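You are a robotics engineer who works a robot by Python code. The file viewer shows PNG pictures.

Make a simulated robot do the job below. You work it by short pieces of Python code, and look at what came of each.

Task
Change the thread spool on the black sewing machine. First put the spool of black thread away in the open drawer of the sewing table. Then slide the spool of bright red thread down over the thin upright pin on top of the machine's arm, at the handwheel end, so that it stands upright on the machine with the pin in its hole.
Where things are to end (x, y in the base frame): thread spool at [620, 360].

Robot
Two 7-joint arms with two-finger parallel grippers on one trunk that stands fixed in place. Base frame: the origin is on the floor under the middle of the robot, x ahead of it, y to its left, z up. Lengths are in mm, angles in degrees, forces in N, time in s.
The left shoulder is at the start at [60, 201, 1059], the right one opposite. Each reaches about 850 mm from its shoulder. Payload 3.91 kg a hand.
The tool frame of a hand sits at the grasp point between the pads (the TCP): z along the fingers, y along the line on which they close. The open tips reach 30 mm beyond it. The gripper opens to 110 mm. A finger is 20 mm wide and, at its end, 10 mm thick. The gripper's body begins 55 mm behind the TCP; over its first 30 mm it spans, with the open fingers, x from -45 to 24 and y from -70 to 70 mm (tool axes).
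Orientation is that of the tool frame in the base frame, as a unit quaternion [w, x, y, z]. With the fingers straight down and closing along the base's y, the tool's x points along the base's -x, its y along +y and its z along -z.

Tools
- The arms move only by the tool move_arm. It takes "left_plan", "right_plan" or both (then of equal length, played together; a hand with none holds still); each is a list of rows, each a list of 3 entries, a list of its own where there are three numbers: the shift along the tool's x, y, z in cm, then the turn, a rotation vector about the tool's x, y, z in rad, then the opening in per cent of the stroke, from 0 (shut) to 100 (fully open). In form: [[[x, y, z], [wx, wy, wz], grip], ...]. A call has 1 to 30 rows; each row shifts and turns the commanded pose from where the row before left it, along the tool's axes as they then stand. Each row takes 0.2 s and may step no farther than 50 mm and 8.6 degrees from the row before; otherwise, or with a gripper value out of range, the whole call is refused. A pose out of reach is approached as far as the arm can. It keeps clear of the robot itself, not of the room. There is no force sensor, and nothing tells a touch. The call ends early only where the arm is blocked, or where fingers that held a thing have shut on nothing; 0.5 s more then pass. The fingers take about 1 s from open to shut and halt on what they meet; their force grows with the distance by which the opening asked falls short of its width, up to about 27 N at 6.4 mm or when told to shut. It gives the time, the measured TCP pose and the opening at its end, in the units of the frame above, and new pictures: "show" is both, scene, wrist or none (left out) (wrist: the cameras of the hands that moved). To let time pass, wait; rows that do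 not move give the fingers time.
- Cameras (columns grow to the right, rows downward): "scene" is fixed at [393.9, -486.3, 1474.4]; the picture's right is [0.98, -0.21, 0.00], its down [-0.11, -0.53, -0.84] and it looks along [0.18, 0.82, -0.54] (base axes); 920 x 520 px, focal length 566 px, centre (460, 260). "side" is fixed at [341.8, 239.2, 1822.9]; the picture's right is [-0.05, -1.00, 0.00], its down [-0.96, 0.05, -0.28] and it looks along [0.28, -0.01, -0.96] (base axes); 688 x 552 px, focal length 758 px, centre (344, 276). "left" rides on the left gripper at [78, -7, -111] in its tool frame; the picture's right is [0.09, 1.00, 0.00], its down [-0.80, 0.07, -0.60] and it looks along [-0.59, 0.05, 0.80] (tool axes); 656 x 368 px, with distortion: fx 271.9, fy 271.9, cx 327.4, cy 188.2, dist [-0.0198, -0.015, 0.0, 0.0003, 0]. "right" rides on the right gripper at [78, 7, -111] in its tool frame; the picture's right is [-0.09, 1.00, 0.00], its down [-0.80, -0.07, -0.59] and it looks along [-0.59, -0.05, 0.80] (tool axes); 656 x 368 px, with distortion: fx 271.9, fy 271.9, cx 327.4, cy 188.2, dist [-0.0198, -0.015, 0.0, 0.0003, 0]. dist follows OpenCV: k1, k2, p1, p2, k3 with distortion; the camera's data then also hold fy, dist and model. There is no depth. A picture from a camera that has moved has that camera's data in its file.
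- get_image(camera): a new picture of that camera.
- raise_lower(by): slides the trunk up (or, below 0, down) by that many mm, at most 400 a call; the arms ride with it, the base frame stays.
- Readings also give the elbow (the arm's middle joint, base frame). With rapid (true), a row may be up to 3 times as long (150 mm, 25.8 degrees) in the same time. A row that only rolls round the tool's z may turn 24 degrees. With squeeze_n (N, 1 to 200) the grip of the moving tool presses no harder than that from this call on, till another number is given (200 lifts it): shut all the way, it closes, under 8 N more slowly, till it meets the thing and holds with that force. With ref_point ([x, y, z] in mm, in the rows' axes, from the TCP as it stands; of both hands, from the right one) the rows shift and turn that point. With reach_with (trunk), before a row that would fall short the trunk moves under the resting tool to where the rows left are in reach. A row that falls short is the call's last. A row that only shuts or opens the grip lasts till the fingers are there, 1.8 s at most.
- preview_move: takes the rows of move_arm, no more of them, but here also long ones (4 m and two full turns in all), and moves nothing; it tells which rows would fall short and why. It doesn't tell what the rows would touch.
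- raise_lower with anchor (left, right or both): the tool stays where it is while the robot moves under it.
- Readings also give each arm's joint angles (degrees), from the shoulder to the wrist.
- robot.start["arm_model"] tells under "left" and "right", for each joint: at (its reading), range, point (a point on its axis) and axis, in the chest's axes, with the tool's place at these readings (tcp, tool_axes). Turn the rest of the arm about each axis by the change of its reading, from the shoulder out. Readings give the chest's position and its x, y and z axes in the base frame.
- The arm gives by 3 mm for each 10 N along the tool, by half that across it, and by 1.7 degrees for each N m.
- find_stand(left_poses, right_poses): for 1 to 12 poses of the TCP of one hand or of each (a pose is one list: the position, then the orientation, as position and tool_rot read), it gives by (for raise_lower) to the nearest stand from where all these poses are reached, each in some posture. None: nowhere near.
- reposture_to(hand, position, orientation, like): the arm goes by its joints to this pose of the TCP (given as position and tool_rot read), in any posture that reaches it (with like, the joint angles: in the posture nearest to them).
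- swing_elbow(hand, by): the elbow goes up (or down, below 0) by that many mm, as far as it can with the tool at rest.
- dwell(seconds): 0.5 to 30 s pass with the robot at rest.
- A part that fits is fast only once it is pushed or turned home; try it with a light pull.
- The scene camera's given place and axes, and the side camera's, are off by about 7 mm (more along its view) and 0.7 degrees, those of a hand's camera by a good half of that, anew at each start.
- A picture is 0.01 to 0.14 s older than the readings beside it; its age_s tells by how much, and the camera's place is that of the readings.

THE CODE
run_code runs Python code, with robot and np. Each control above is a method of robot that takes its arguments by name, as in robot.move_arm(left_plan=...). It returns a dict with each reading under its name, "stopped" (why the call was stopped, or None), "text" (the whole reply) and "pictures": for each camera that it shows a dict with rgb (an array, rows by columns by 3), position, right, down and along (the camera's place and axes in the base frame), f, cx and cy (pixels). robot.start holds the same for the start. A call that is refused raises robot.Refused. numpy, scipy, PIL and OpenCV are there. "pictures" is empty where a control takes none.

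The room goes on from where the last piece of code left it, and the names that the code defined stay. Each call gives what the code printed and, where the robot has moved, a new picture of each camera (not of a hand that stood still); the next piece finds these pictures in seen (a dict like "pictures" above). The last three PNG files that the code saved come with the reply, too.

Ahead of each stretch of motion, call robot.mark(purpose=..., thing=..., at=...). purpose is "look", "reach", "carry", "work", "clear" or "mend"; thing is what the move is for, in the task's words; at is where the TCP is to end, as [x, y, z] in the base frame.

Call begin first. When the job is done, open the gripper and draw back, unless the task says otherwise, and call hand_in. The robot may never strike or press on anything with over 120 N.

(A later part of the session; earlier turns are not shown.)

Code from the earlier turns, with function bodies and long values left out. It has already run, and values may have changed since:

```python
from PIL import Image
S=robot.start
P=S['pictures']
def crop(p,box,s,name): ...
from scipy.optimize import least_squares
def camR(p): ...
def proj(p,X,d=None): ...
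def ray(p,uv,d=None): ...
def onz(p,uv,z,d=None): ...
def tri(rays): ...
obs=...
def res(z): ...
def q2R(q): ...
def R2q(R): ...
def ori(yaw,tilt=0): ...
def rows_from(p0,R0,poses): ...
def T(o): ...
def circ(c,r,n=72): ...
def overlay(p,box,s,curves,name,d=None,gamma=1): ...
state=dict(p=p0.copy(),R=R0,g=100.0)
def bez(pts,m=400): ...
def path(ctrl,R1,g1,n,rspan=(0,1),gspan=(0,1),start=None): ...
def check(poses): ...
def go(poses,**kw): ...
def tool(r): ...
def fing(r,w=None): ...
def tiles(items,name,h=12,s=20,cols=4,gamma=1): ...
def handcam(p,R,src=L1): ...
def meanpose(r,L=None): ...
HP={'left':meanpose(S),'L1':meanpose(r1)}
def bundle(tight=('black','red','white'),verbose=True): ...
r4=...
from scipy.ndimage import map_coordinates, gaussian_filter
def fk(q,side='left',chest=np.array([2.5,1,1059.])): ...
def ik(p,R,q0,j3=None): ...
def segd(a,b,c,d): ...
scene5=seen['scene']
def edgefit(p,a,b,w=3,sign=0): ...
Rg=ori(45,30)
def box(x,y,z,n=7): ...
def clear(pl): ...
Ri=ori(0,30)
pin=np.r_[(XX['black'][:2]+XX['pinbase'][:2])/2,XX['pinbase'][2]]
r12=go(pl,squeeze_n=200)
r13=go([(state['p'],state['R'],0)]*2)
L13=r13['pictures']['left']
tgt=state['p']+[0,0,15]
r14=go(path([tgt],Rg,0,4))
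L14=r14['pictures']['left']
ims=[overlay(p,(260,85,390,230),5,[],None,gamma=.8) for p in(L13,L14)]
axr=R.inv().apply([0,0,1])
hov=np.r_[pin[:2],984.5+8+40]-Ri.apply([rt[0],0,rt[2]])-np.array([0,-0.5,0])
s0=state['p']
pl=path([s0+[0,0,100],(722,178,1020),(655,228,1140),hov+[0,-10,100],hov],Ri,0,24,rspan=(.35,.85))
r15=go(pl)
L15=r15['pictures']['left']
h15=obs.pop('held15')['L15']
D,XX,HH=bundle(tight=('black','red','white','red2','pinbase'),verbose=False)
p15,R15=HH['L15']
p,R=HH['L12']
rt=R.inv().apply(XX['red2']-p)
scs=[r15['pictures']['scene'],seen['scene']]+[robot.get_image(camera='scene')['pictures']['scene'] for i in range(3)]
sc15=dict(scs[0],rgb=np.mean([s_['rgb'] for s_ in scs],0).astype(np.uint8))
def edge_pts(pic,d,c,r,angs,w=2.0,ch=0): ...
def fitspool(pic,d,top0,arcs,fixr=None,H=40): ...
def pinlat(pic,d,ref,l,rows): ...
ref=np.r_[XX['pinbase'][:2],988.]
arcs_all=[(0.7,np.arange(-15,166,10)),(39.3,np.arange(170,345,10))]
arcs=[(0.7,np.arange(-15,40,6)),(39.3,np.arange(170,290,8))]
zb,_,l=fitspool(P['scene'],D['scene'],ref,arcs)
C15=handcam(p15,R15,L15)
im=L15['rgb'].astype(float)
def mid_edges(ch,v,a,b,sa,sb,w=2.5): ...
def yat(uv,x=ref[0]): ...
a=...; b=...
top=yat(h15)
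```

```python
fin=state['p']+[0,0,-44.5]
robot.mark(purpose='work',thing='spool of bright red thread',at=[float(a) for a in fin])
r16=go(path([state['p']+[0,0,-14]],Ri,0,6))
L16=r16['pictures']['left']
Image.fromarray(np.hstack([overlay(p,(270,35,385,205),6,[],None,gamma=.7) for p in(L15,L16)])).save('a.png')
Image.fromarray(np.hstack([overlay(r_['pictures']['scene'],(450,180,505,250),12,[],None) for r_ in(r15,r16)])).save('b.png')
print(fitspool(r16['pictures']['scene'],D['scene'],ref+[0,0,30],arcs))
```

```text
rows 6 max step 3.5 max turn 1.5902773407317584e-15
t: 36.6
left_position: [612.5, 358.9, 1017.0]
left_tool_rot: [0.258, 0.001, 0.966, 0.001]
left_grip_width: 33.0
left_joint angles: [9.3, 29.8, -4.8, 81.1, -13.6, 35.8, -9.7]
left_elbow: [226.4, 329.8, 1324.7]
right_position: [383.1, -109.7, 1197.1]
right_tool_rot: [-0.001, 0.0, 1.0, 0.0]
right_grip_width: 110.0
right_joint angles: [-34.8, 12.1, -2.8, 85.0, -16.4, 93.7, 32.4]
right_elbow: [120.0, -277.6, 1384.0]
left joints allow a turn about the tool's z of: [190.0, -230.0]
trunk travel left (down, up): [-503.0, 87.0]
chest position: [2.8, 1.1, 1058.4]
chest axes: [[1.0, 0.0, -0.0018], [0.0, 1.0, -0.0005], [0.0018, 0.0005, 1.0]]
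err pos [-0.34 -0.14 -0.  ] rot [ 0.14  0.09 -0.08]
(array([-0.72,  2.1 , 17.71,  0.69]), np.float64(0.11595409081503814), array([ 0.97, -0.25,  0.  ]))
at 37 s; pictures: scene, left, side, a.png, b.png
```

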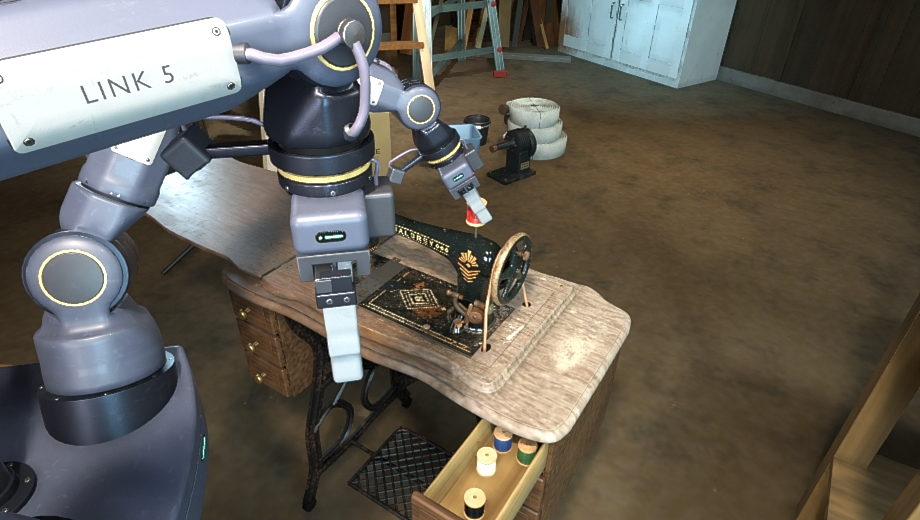

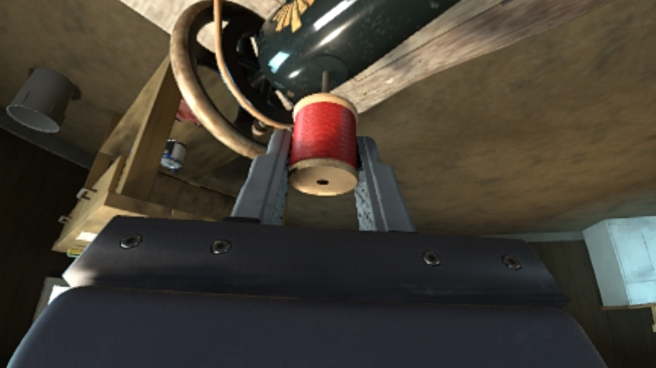

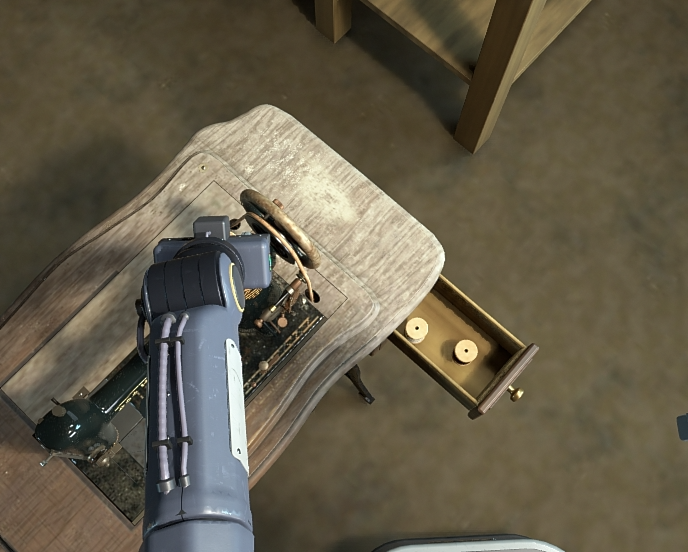

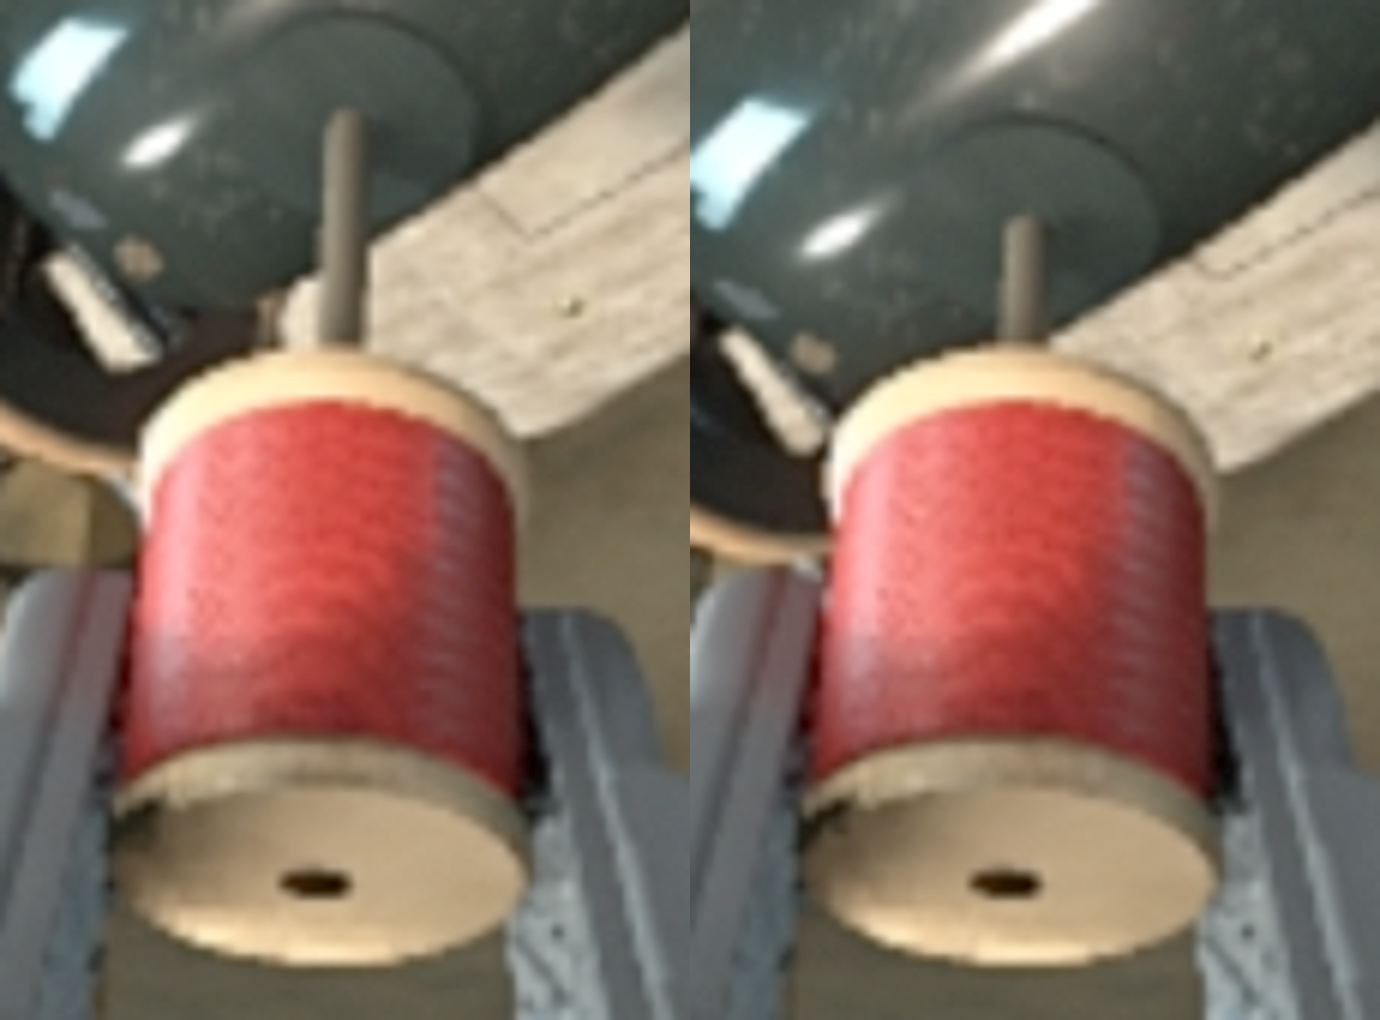

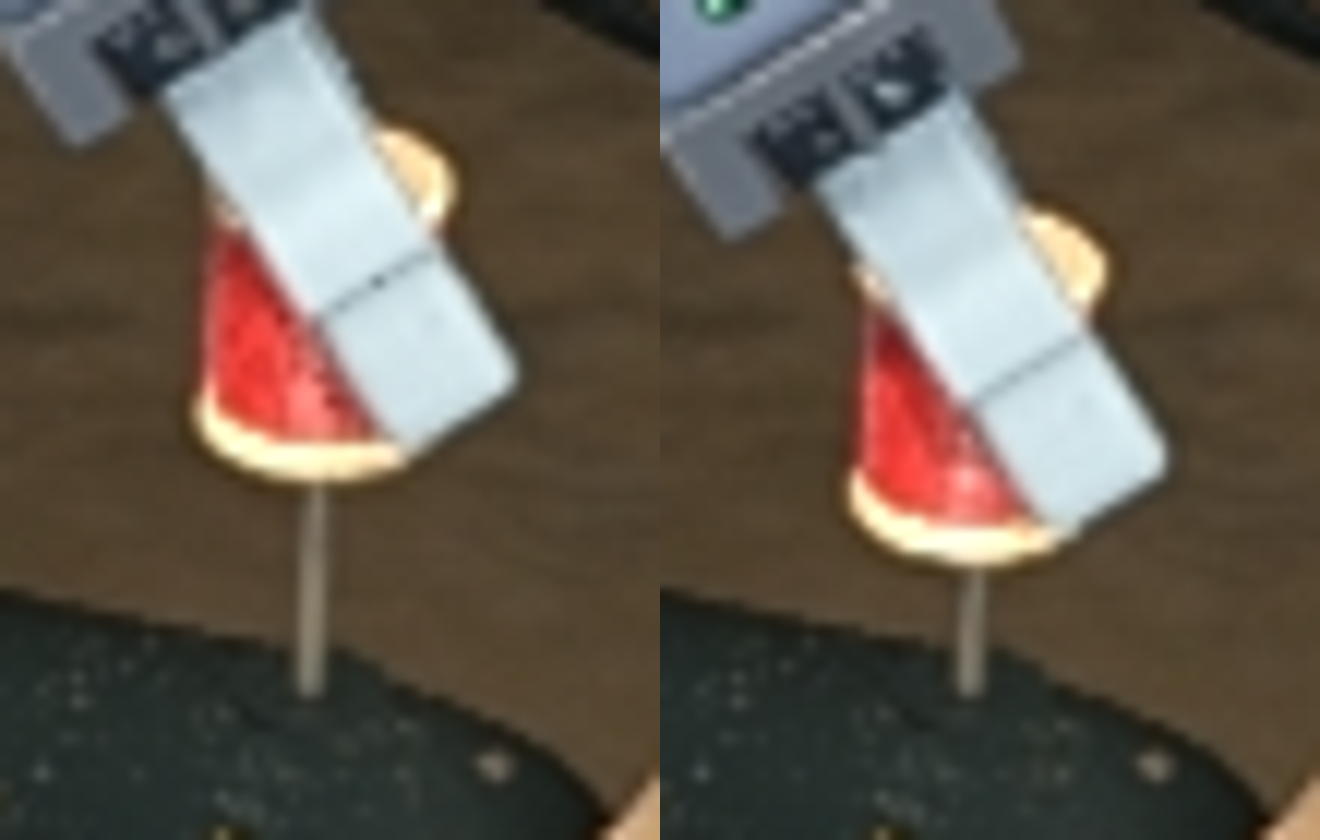

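```python
fin=state['p']+[0.4,-0.4,-31.4]
robot.mark(purpose='work',thing='spool of bright red thread',at=[float(a) for a in fin])
r17=go(path([fin],Ri,0,7))
L17=r17['pictures']['left']
Image.fromarray(np.hstack([overlay(p,(270,35,385,205),6,[],None,gamma=.7) for p in(L16,L17)])).save('a.png')
Image.fromarray(np.hstack([overlay(r_['pictures']['scene'],(450,180,505,250),12,[],None) for r_ in(S,r17)])).save('b.png')
print(fitspool(r17['pictures']['scene'],D['scene'],ref,arcs[:1]+[(39.3,np.arange(170,275,8))]),zb)
```

```text
rows 7 max step 6.988291098873961 max turn 0.0
t: 38.3
left_position: [613.1, 356.8, 987.3]
left_tool_rot: [0.259, 0.002, 0.966, 0.0]
left_grip_width: 33.0
left_joint angles: [10.3, 32.2, -5.1, 83.0, -13.7, 31.2, -9.8]
left_elbow: [236.8, 332.0, 1316.9]
right_position: [382.8, -110.0, 1197.2]
right_tool_rot: [-0.001, 0.0, 1.0, 0.0]
right_grip_width: 110.0
right_joint angles: [-34.8, 12.1, -2.8, 85.0, -16.4, 93.7, 32.4]
right_elbow: [120.0, -277.6, 1384.0]
left joints allow a turn about the tool's z of: [190.0, -230.0]
trunk travel left (down, up): [-503.0, 87.0]
chest position: [2.5, 0.9, 1058.5]
chest axes: [[1.0, 0.0, -0.0015], [0.0, 1.0, -0.0003], [0.0015, 0.0003, 1.0]]
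err pos [-0.14 -1.84  1.7 ] rot [ 0.06 -0.02 -0.22]
(array([ 0.18,  0.52, 17.99,  0.04]), np.float64(0.07886528571557277), array([ 0.97, -0.25,  0.  ])) [ 0.14  1.11 17.62  0.57]
at 38 s; pictures: scene, left, side, a.png, b.png
```

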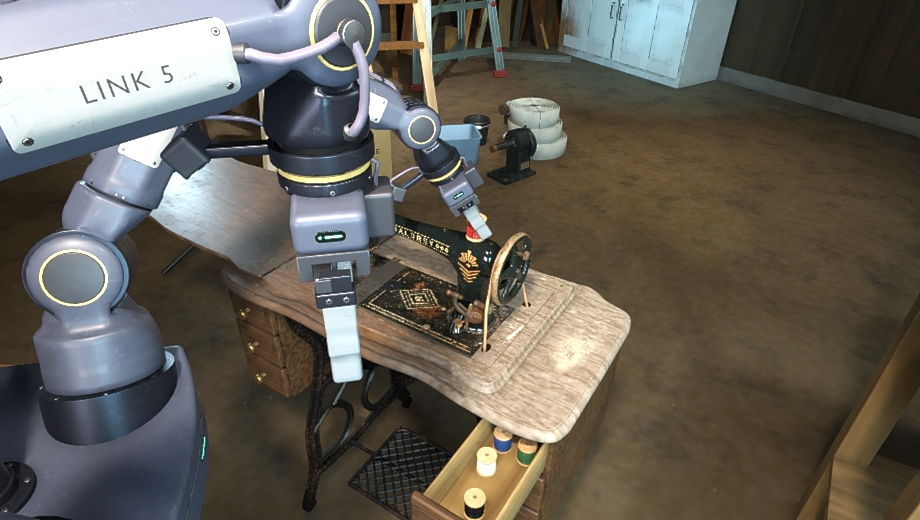

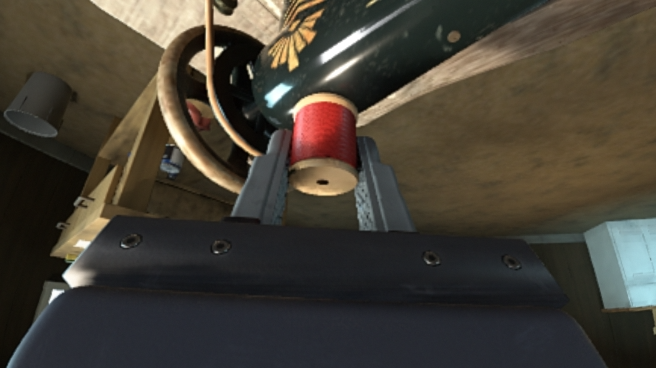

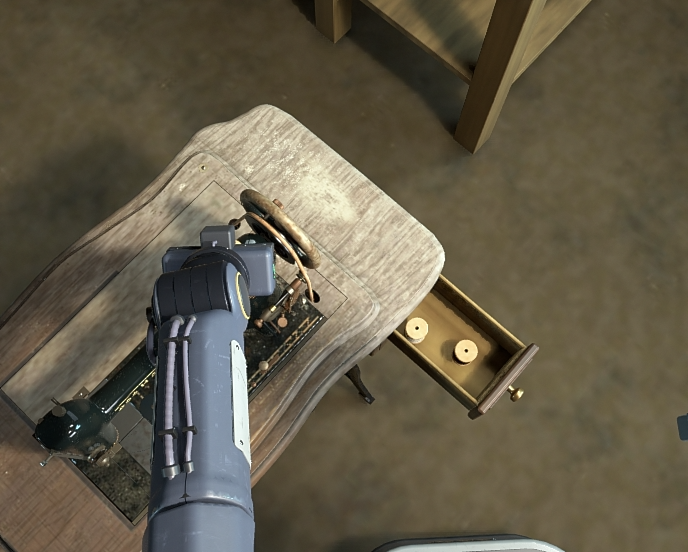

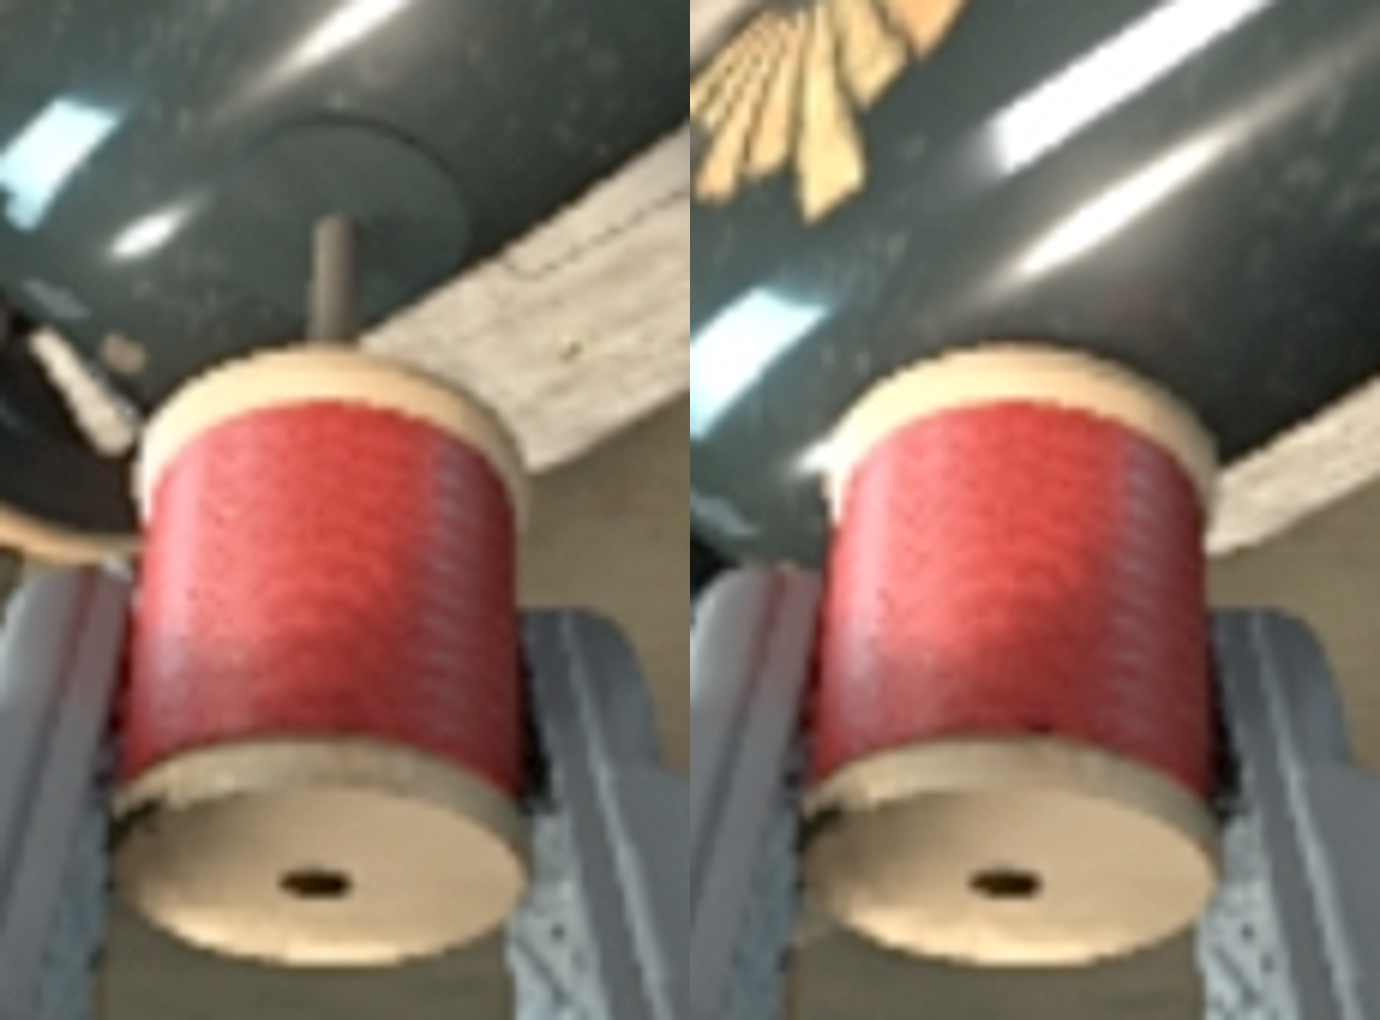

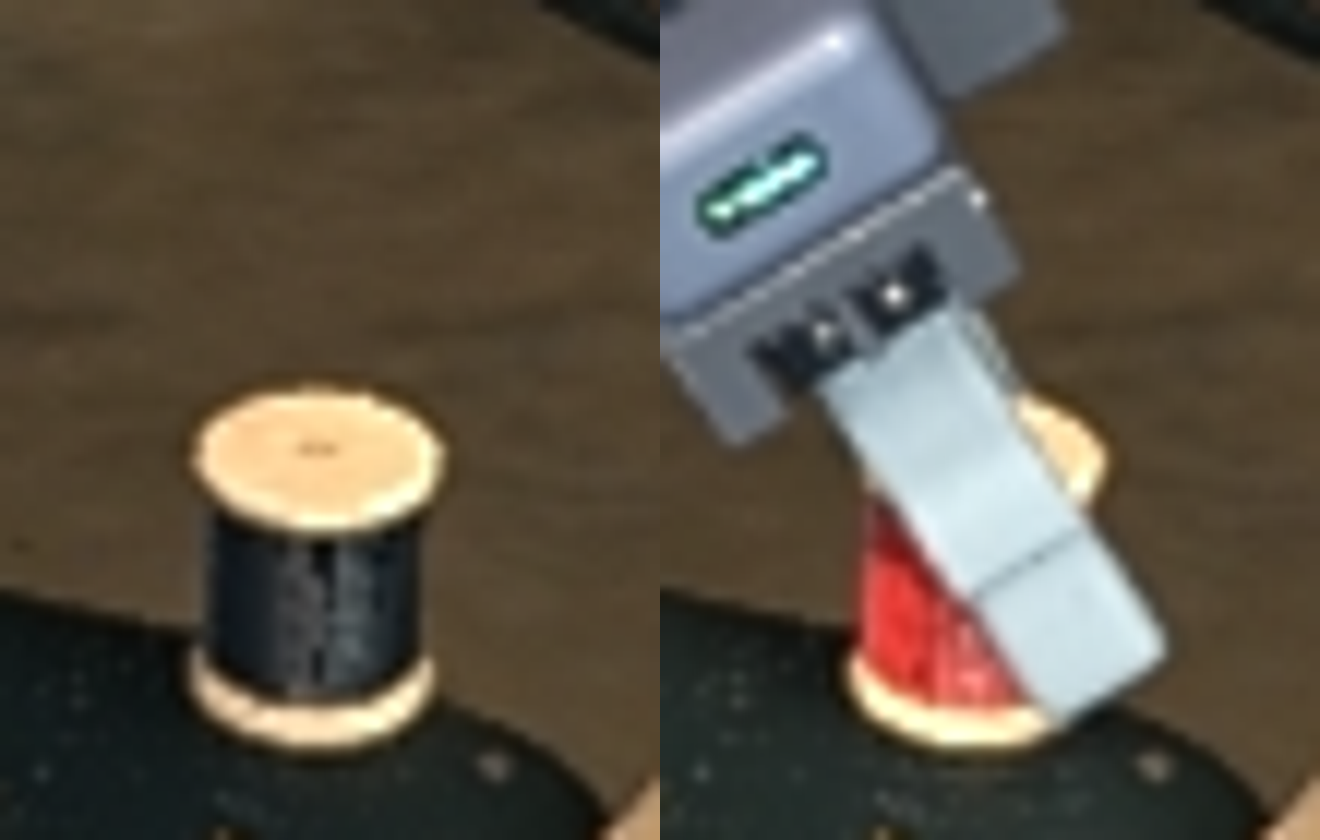

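```python
back=state['p']-150*Ri.apply([0,0,1])
robot.mark(purpose='clear',thing='spool of bright red thread',at=[float(a) for a in back])
st2=dict(p=state['p'].copy(),R=Ri,g=55.)
r18=go([(state['p'],Ri,55)]+path([back],Ri,100,8,gspan=(.4,1),start=st2))
Image.fromarray(np.hstack([overlay(r_['pictures']['scene'],(450,200,550,300),6,[],None) for r_ in(S,r18)])).save('a.png')
Image.fromarray(np.hstack([overlay(r_['pictures']['scene'],(405,400,565,520),4,[],None) for r_ in(S,r18)])).save('b.png')
Image.fromarray(overlay(r18['pictures']['left'],(270,30,390,130),8,[],None,gamma=.7)).save('c.png')
print(fitspool(r18['pictures']['scene'],D['scene'],ref,arcs_all),fitspool(P['scene'],D['scene'],ref,arcs_all))
```

```text
rows 9 max step 28.701257427381552 max turn 3.1805546814635168e-15
t: 40.9
left_position: [537.9, 356.5, 1114.6]
left_tool_rot: [0.258, 0.001, 0.966, 0.001]
left_grip_width: 110.0
left_joint angles: [5.7, 12.5, -4.9, 87.9, -15.0, 47.0, -8.6]
left_elbow: [134.2, 320.6, 1368.2]
right_position: [383.2, -109.7, 1197.1]
right_tool_rot: [-0.001, 0.0, 1.0, 0.0]
right_grip_width: 110.0
right_joint angles: [-34.7, 12.2, -2.8, 84.9, -16.4, 93.7, 32.3]
right_elbow: [119.8, -276.0, 1383.5]
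left joints allow a turn about the tool's z of: [170.0, -190.0]
trunk travel left (down, up): [-503.0, 87.0]
chest position: [2.4, 1.0, 1058.4]
chest axes: [[1.0, 0.0, -0.0015], [0.0, 1.0, -0.0005], [0.0015, 0.0005, 1.0]]
err pos [-0.34 -2.14 -0.91] rot [ 0.14  0.09 -0.08]
(array([ 0.07,  1.27, 17.66,  1.03]), np.float64(0.12409694164243601), array([ 0.97, -0.25,  0.  ])) (array([-0.08,  1.61, 17.37,  1.15]), np.float64(0.10768095554817608), array([ 0.97, -0.25,  0.  ]))
at 41 s; pictures: scene, left, side, a.png, b.png, c.png
```

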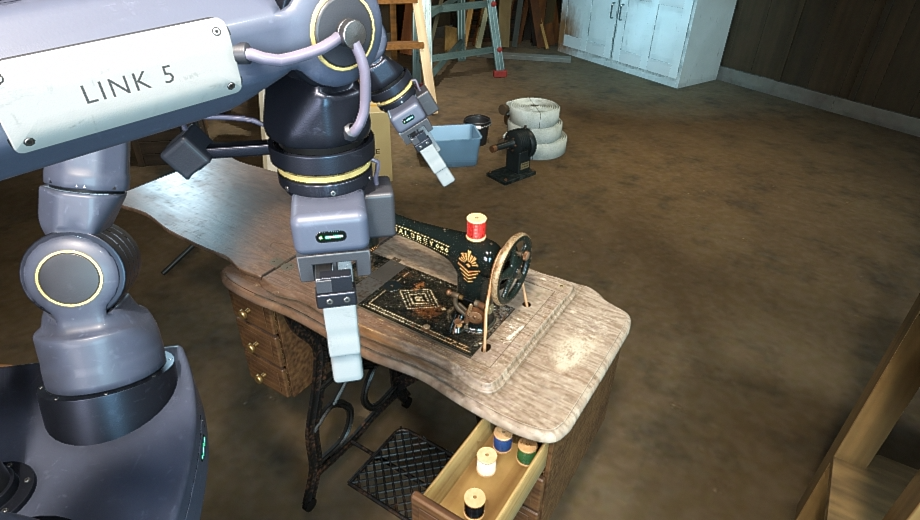

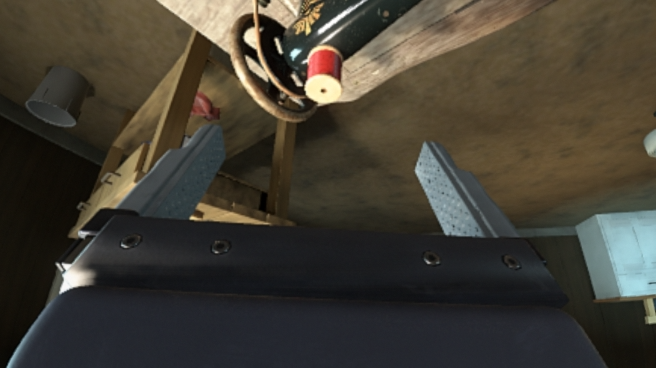

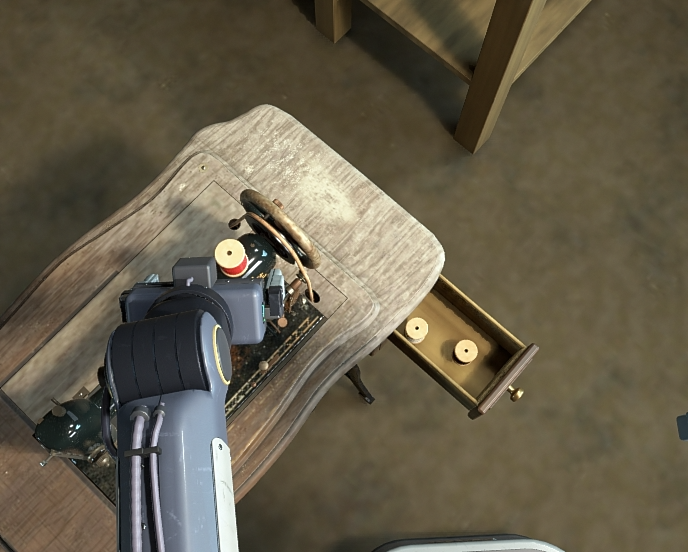

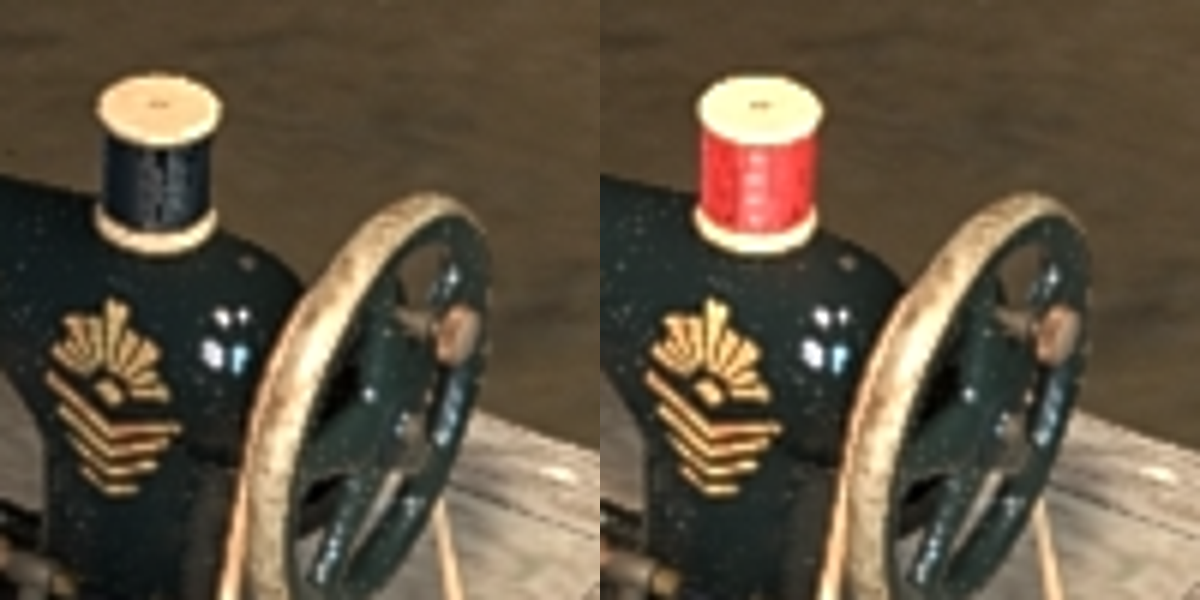

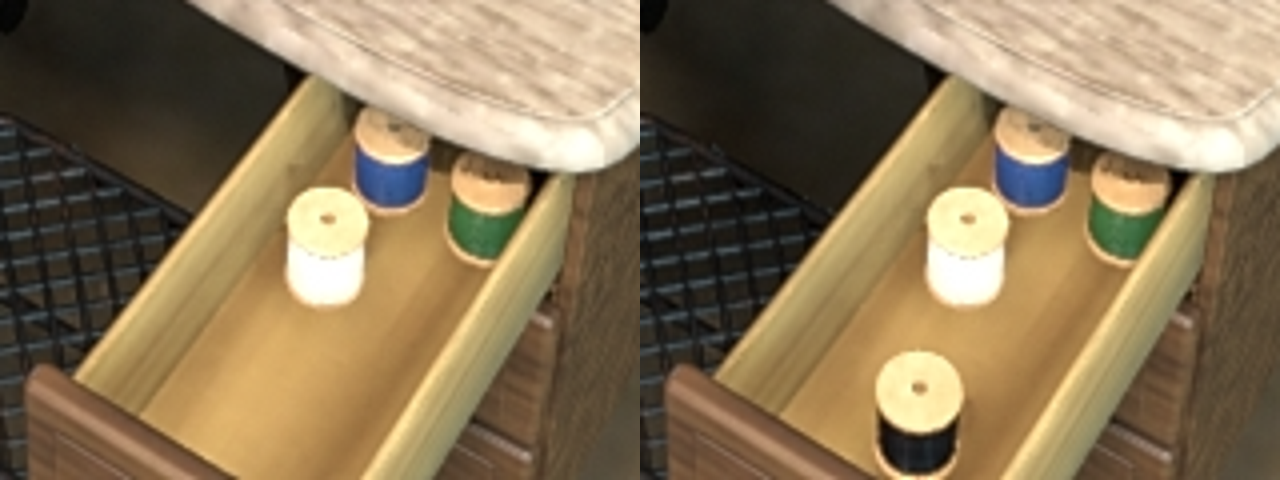

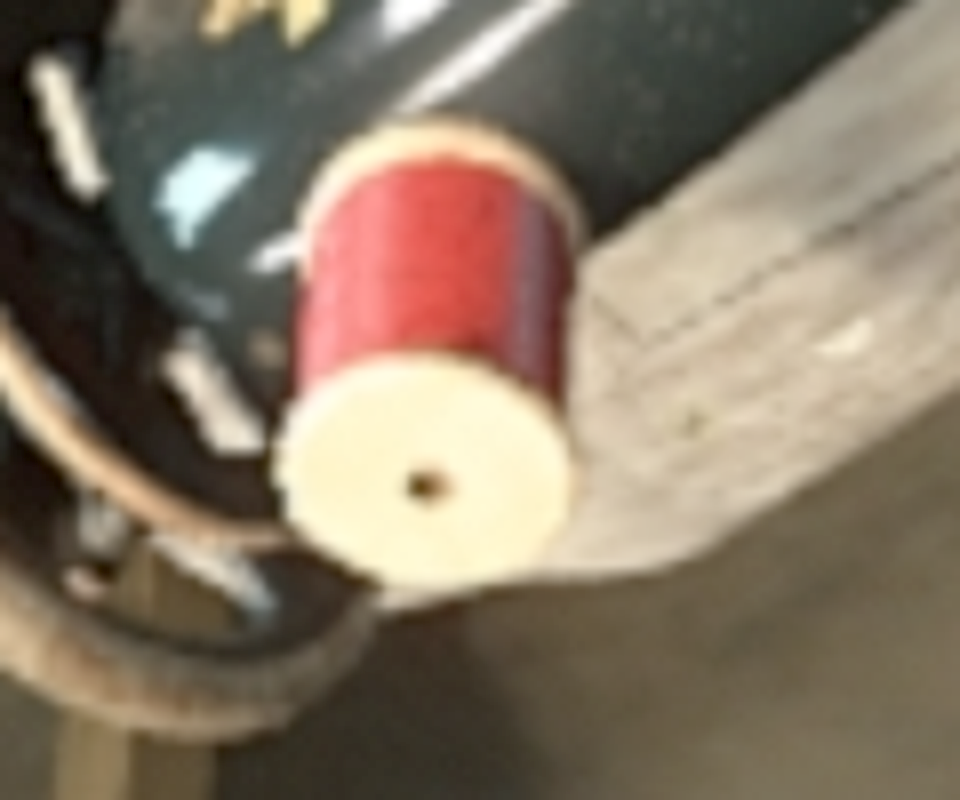

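Request:
hand_in()

```text
Handed in.
```

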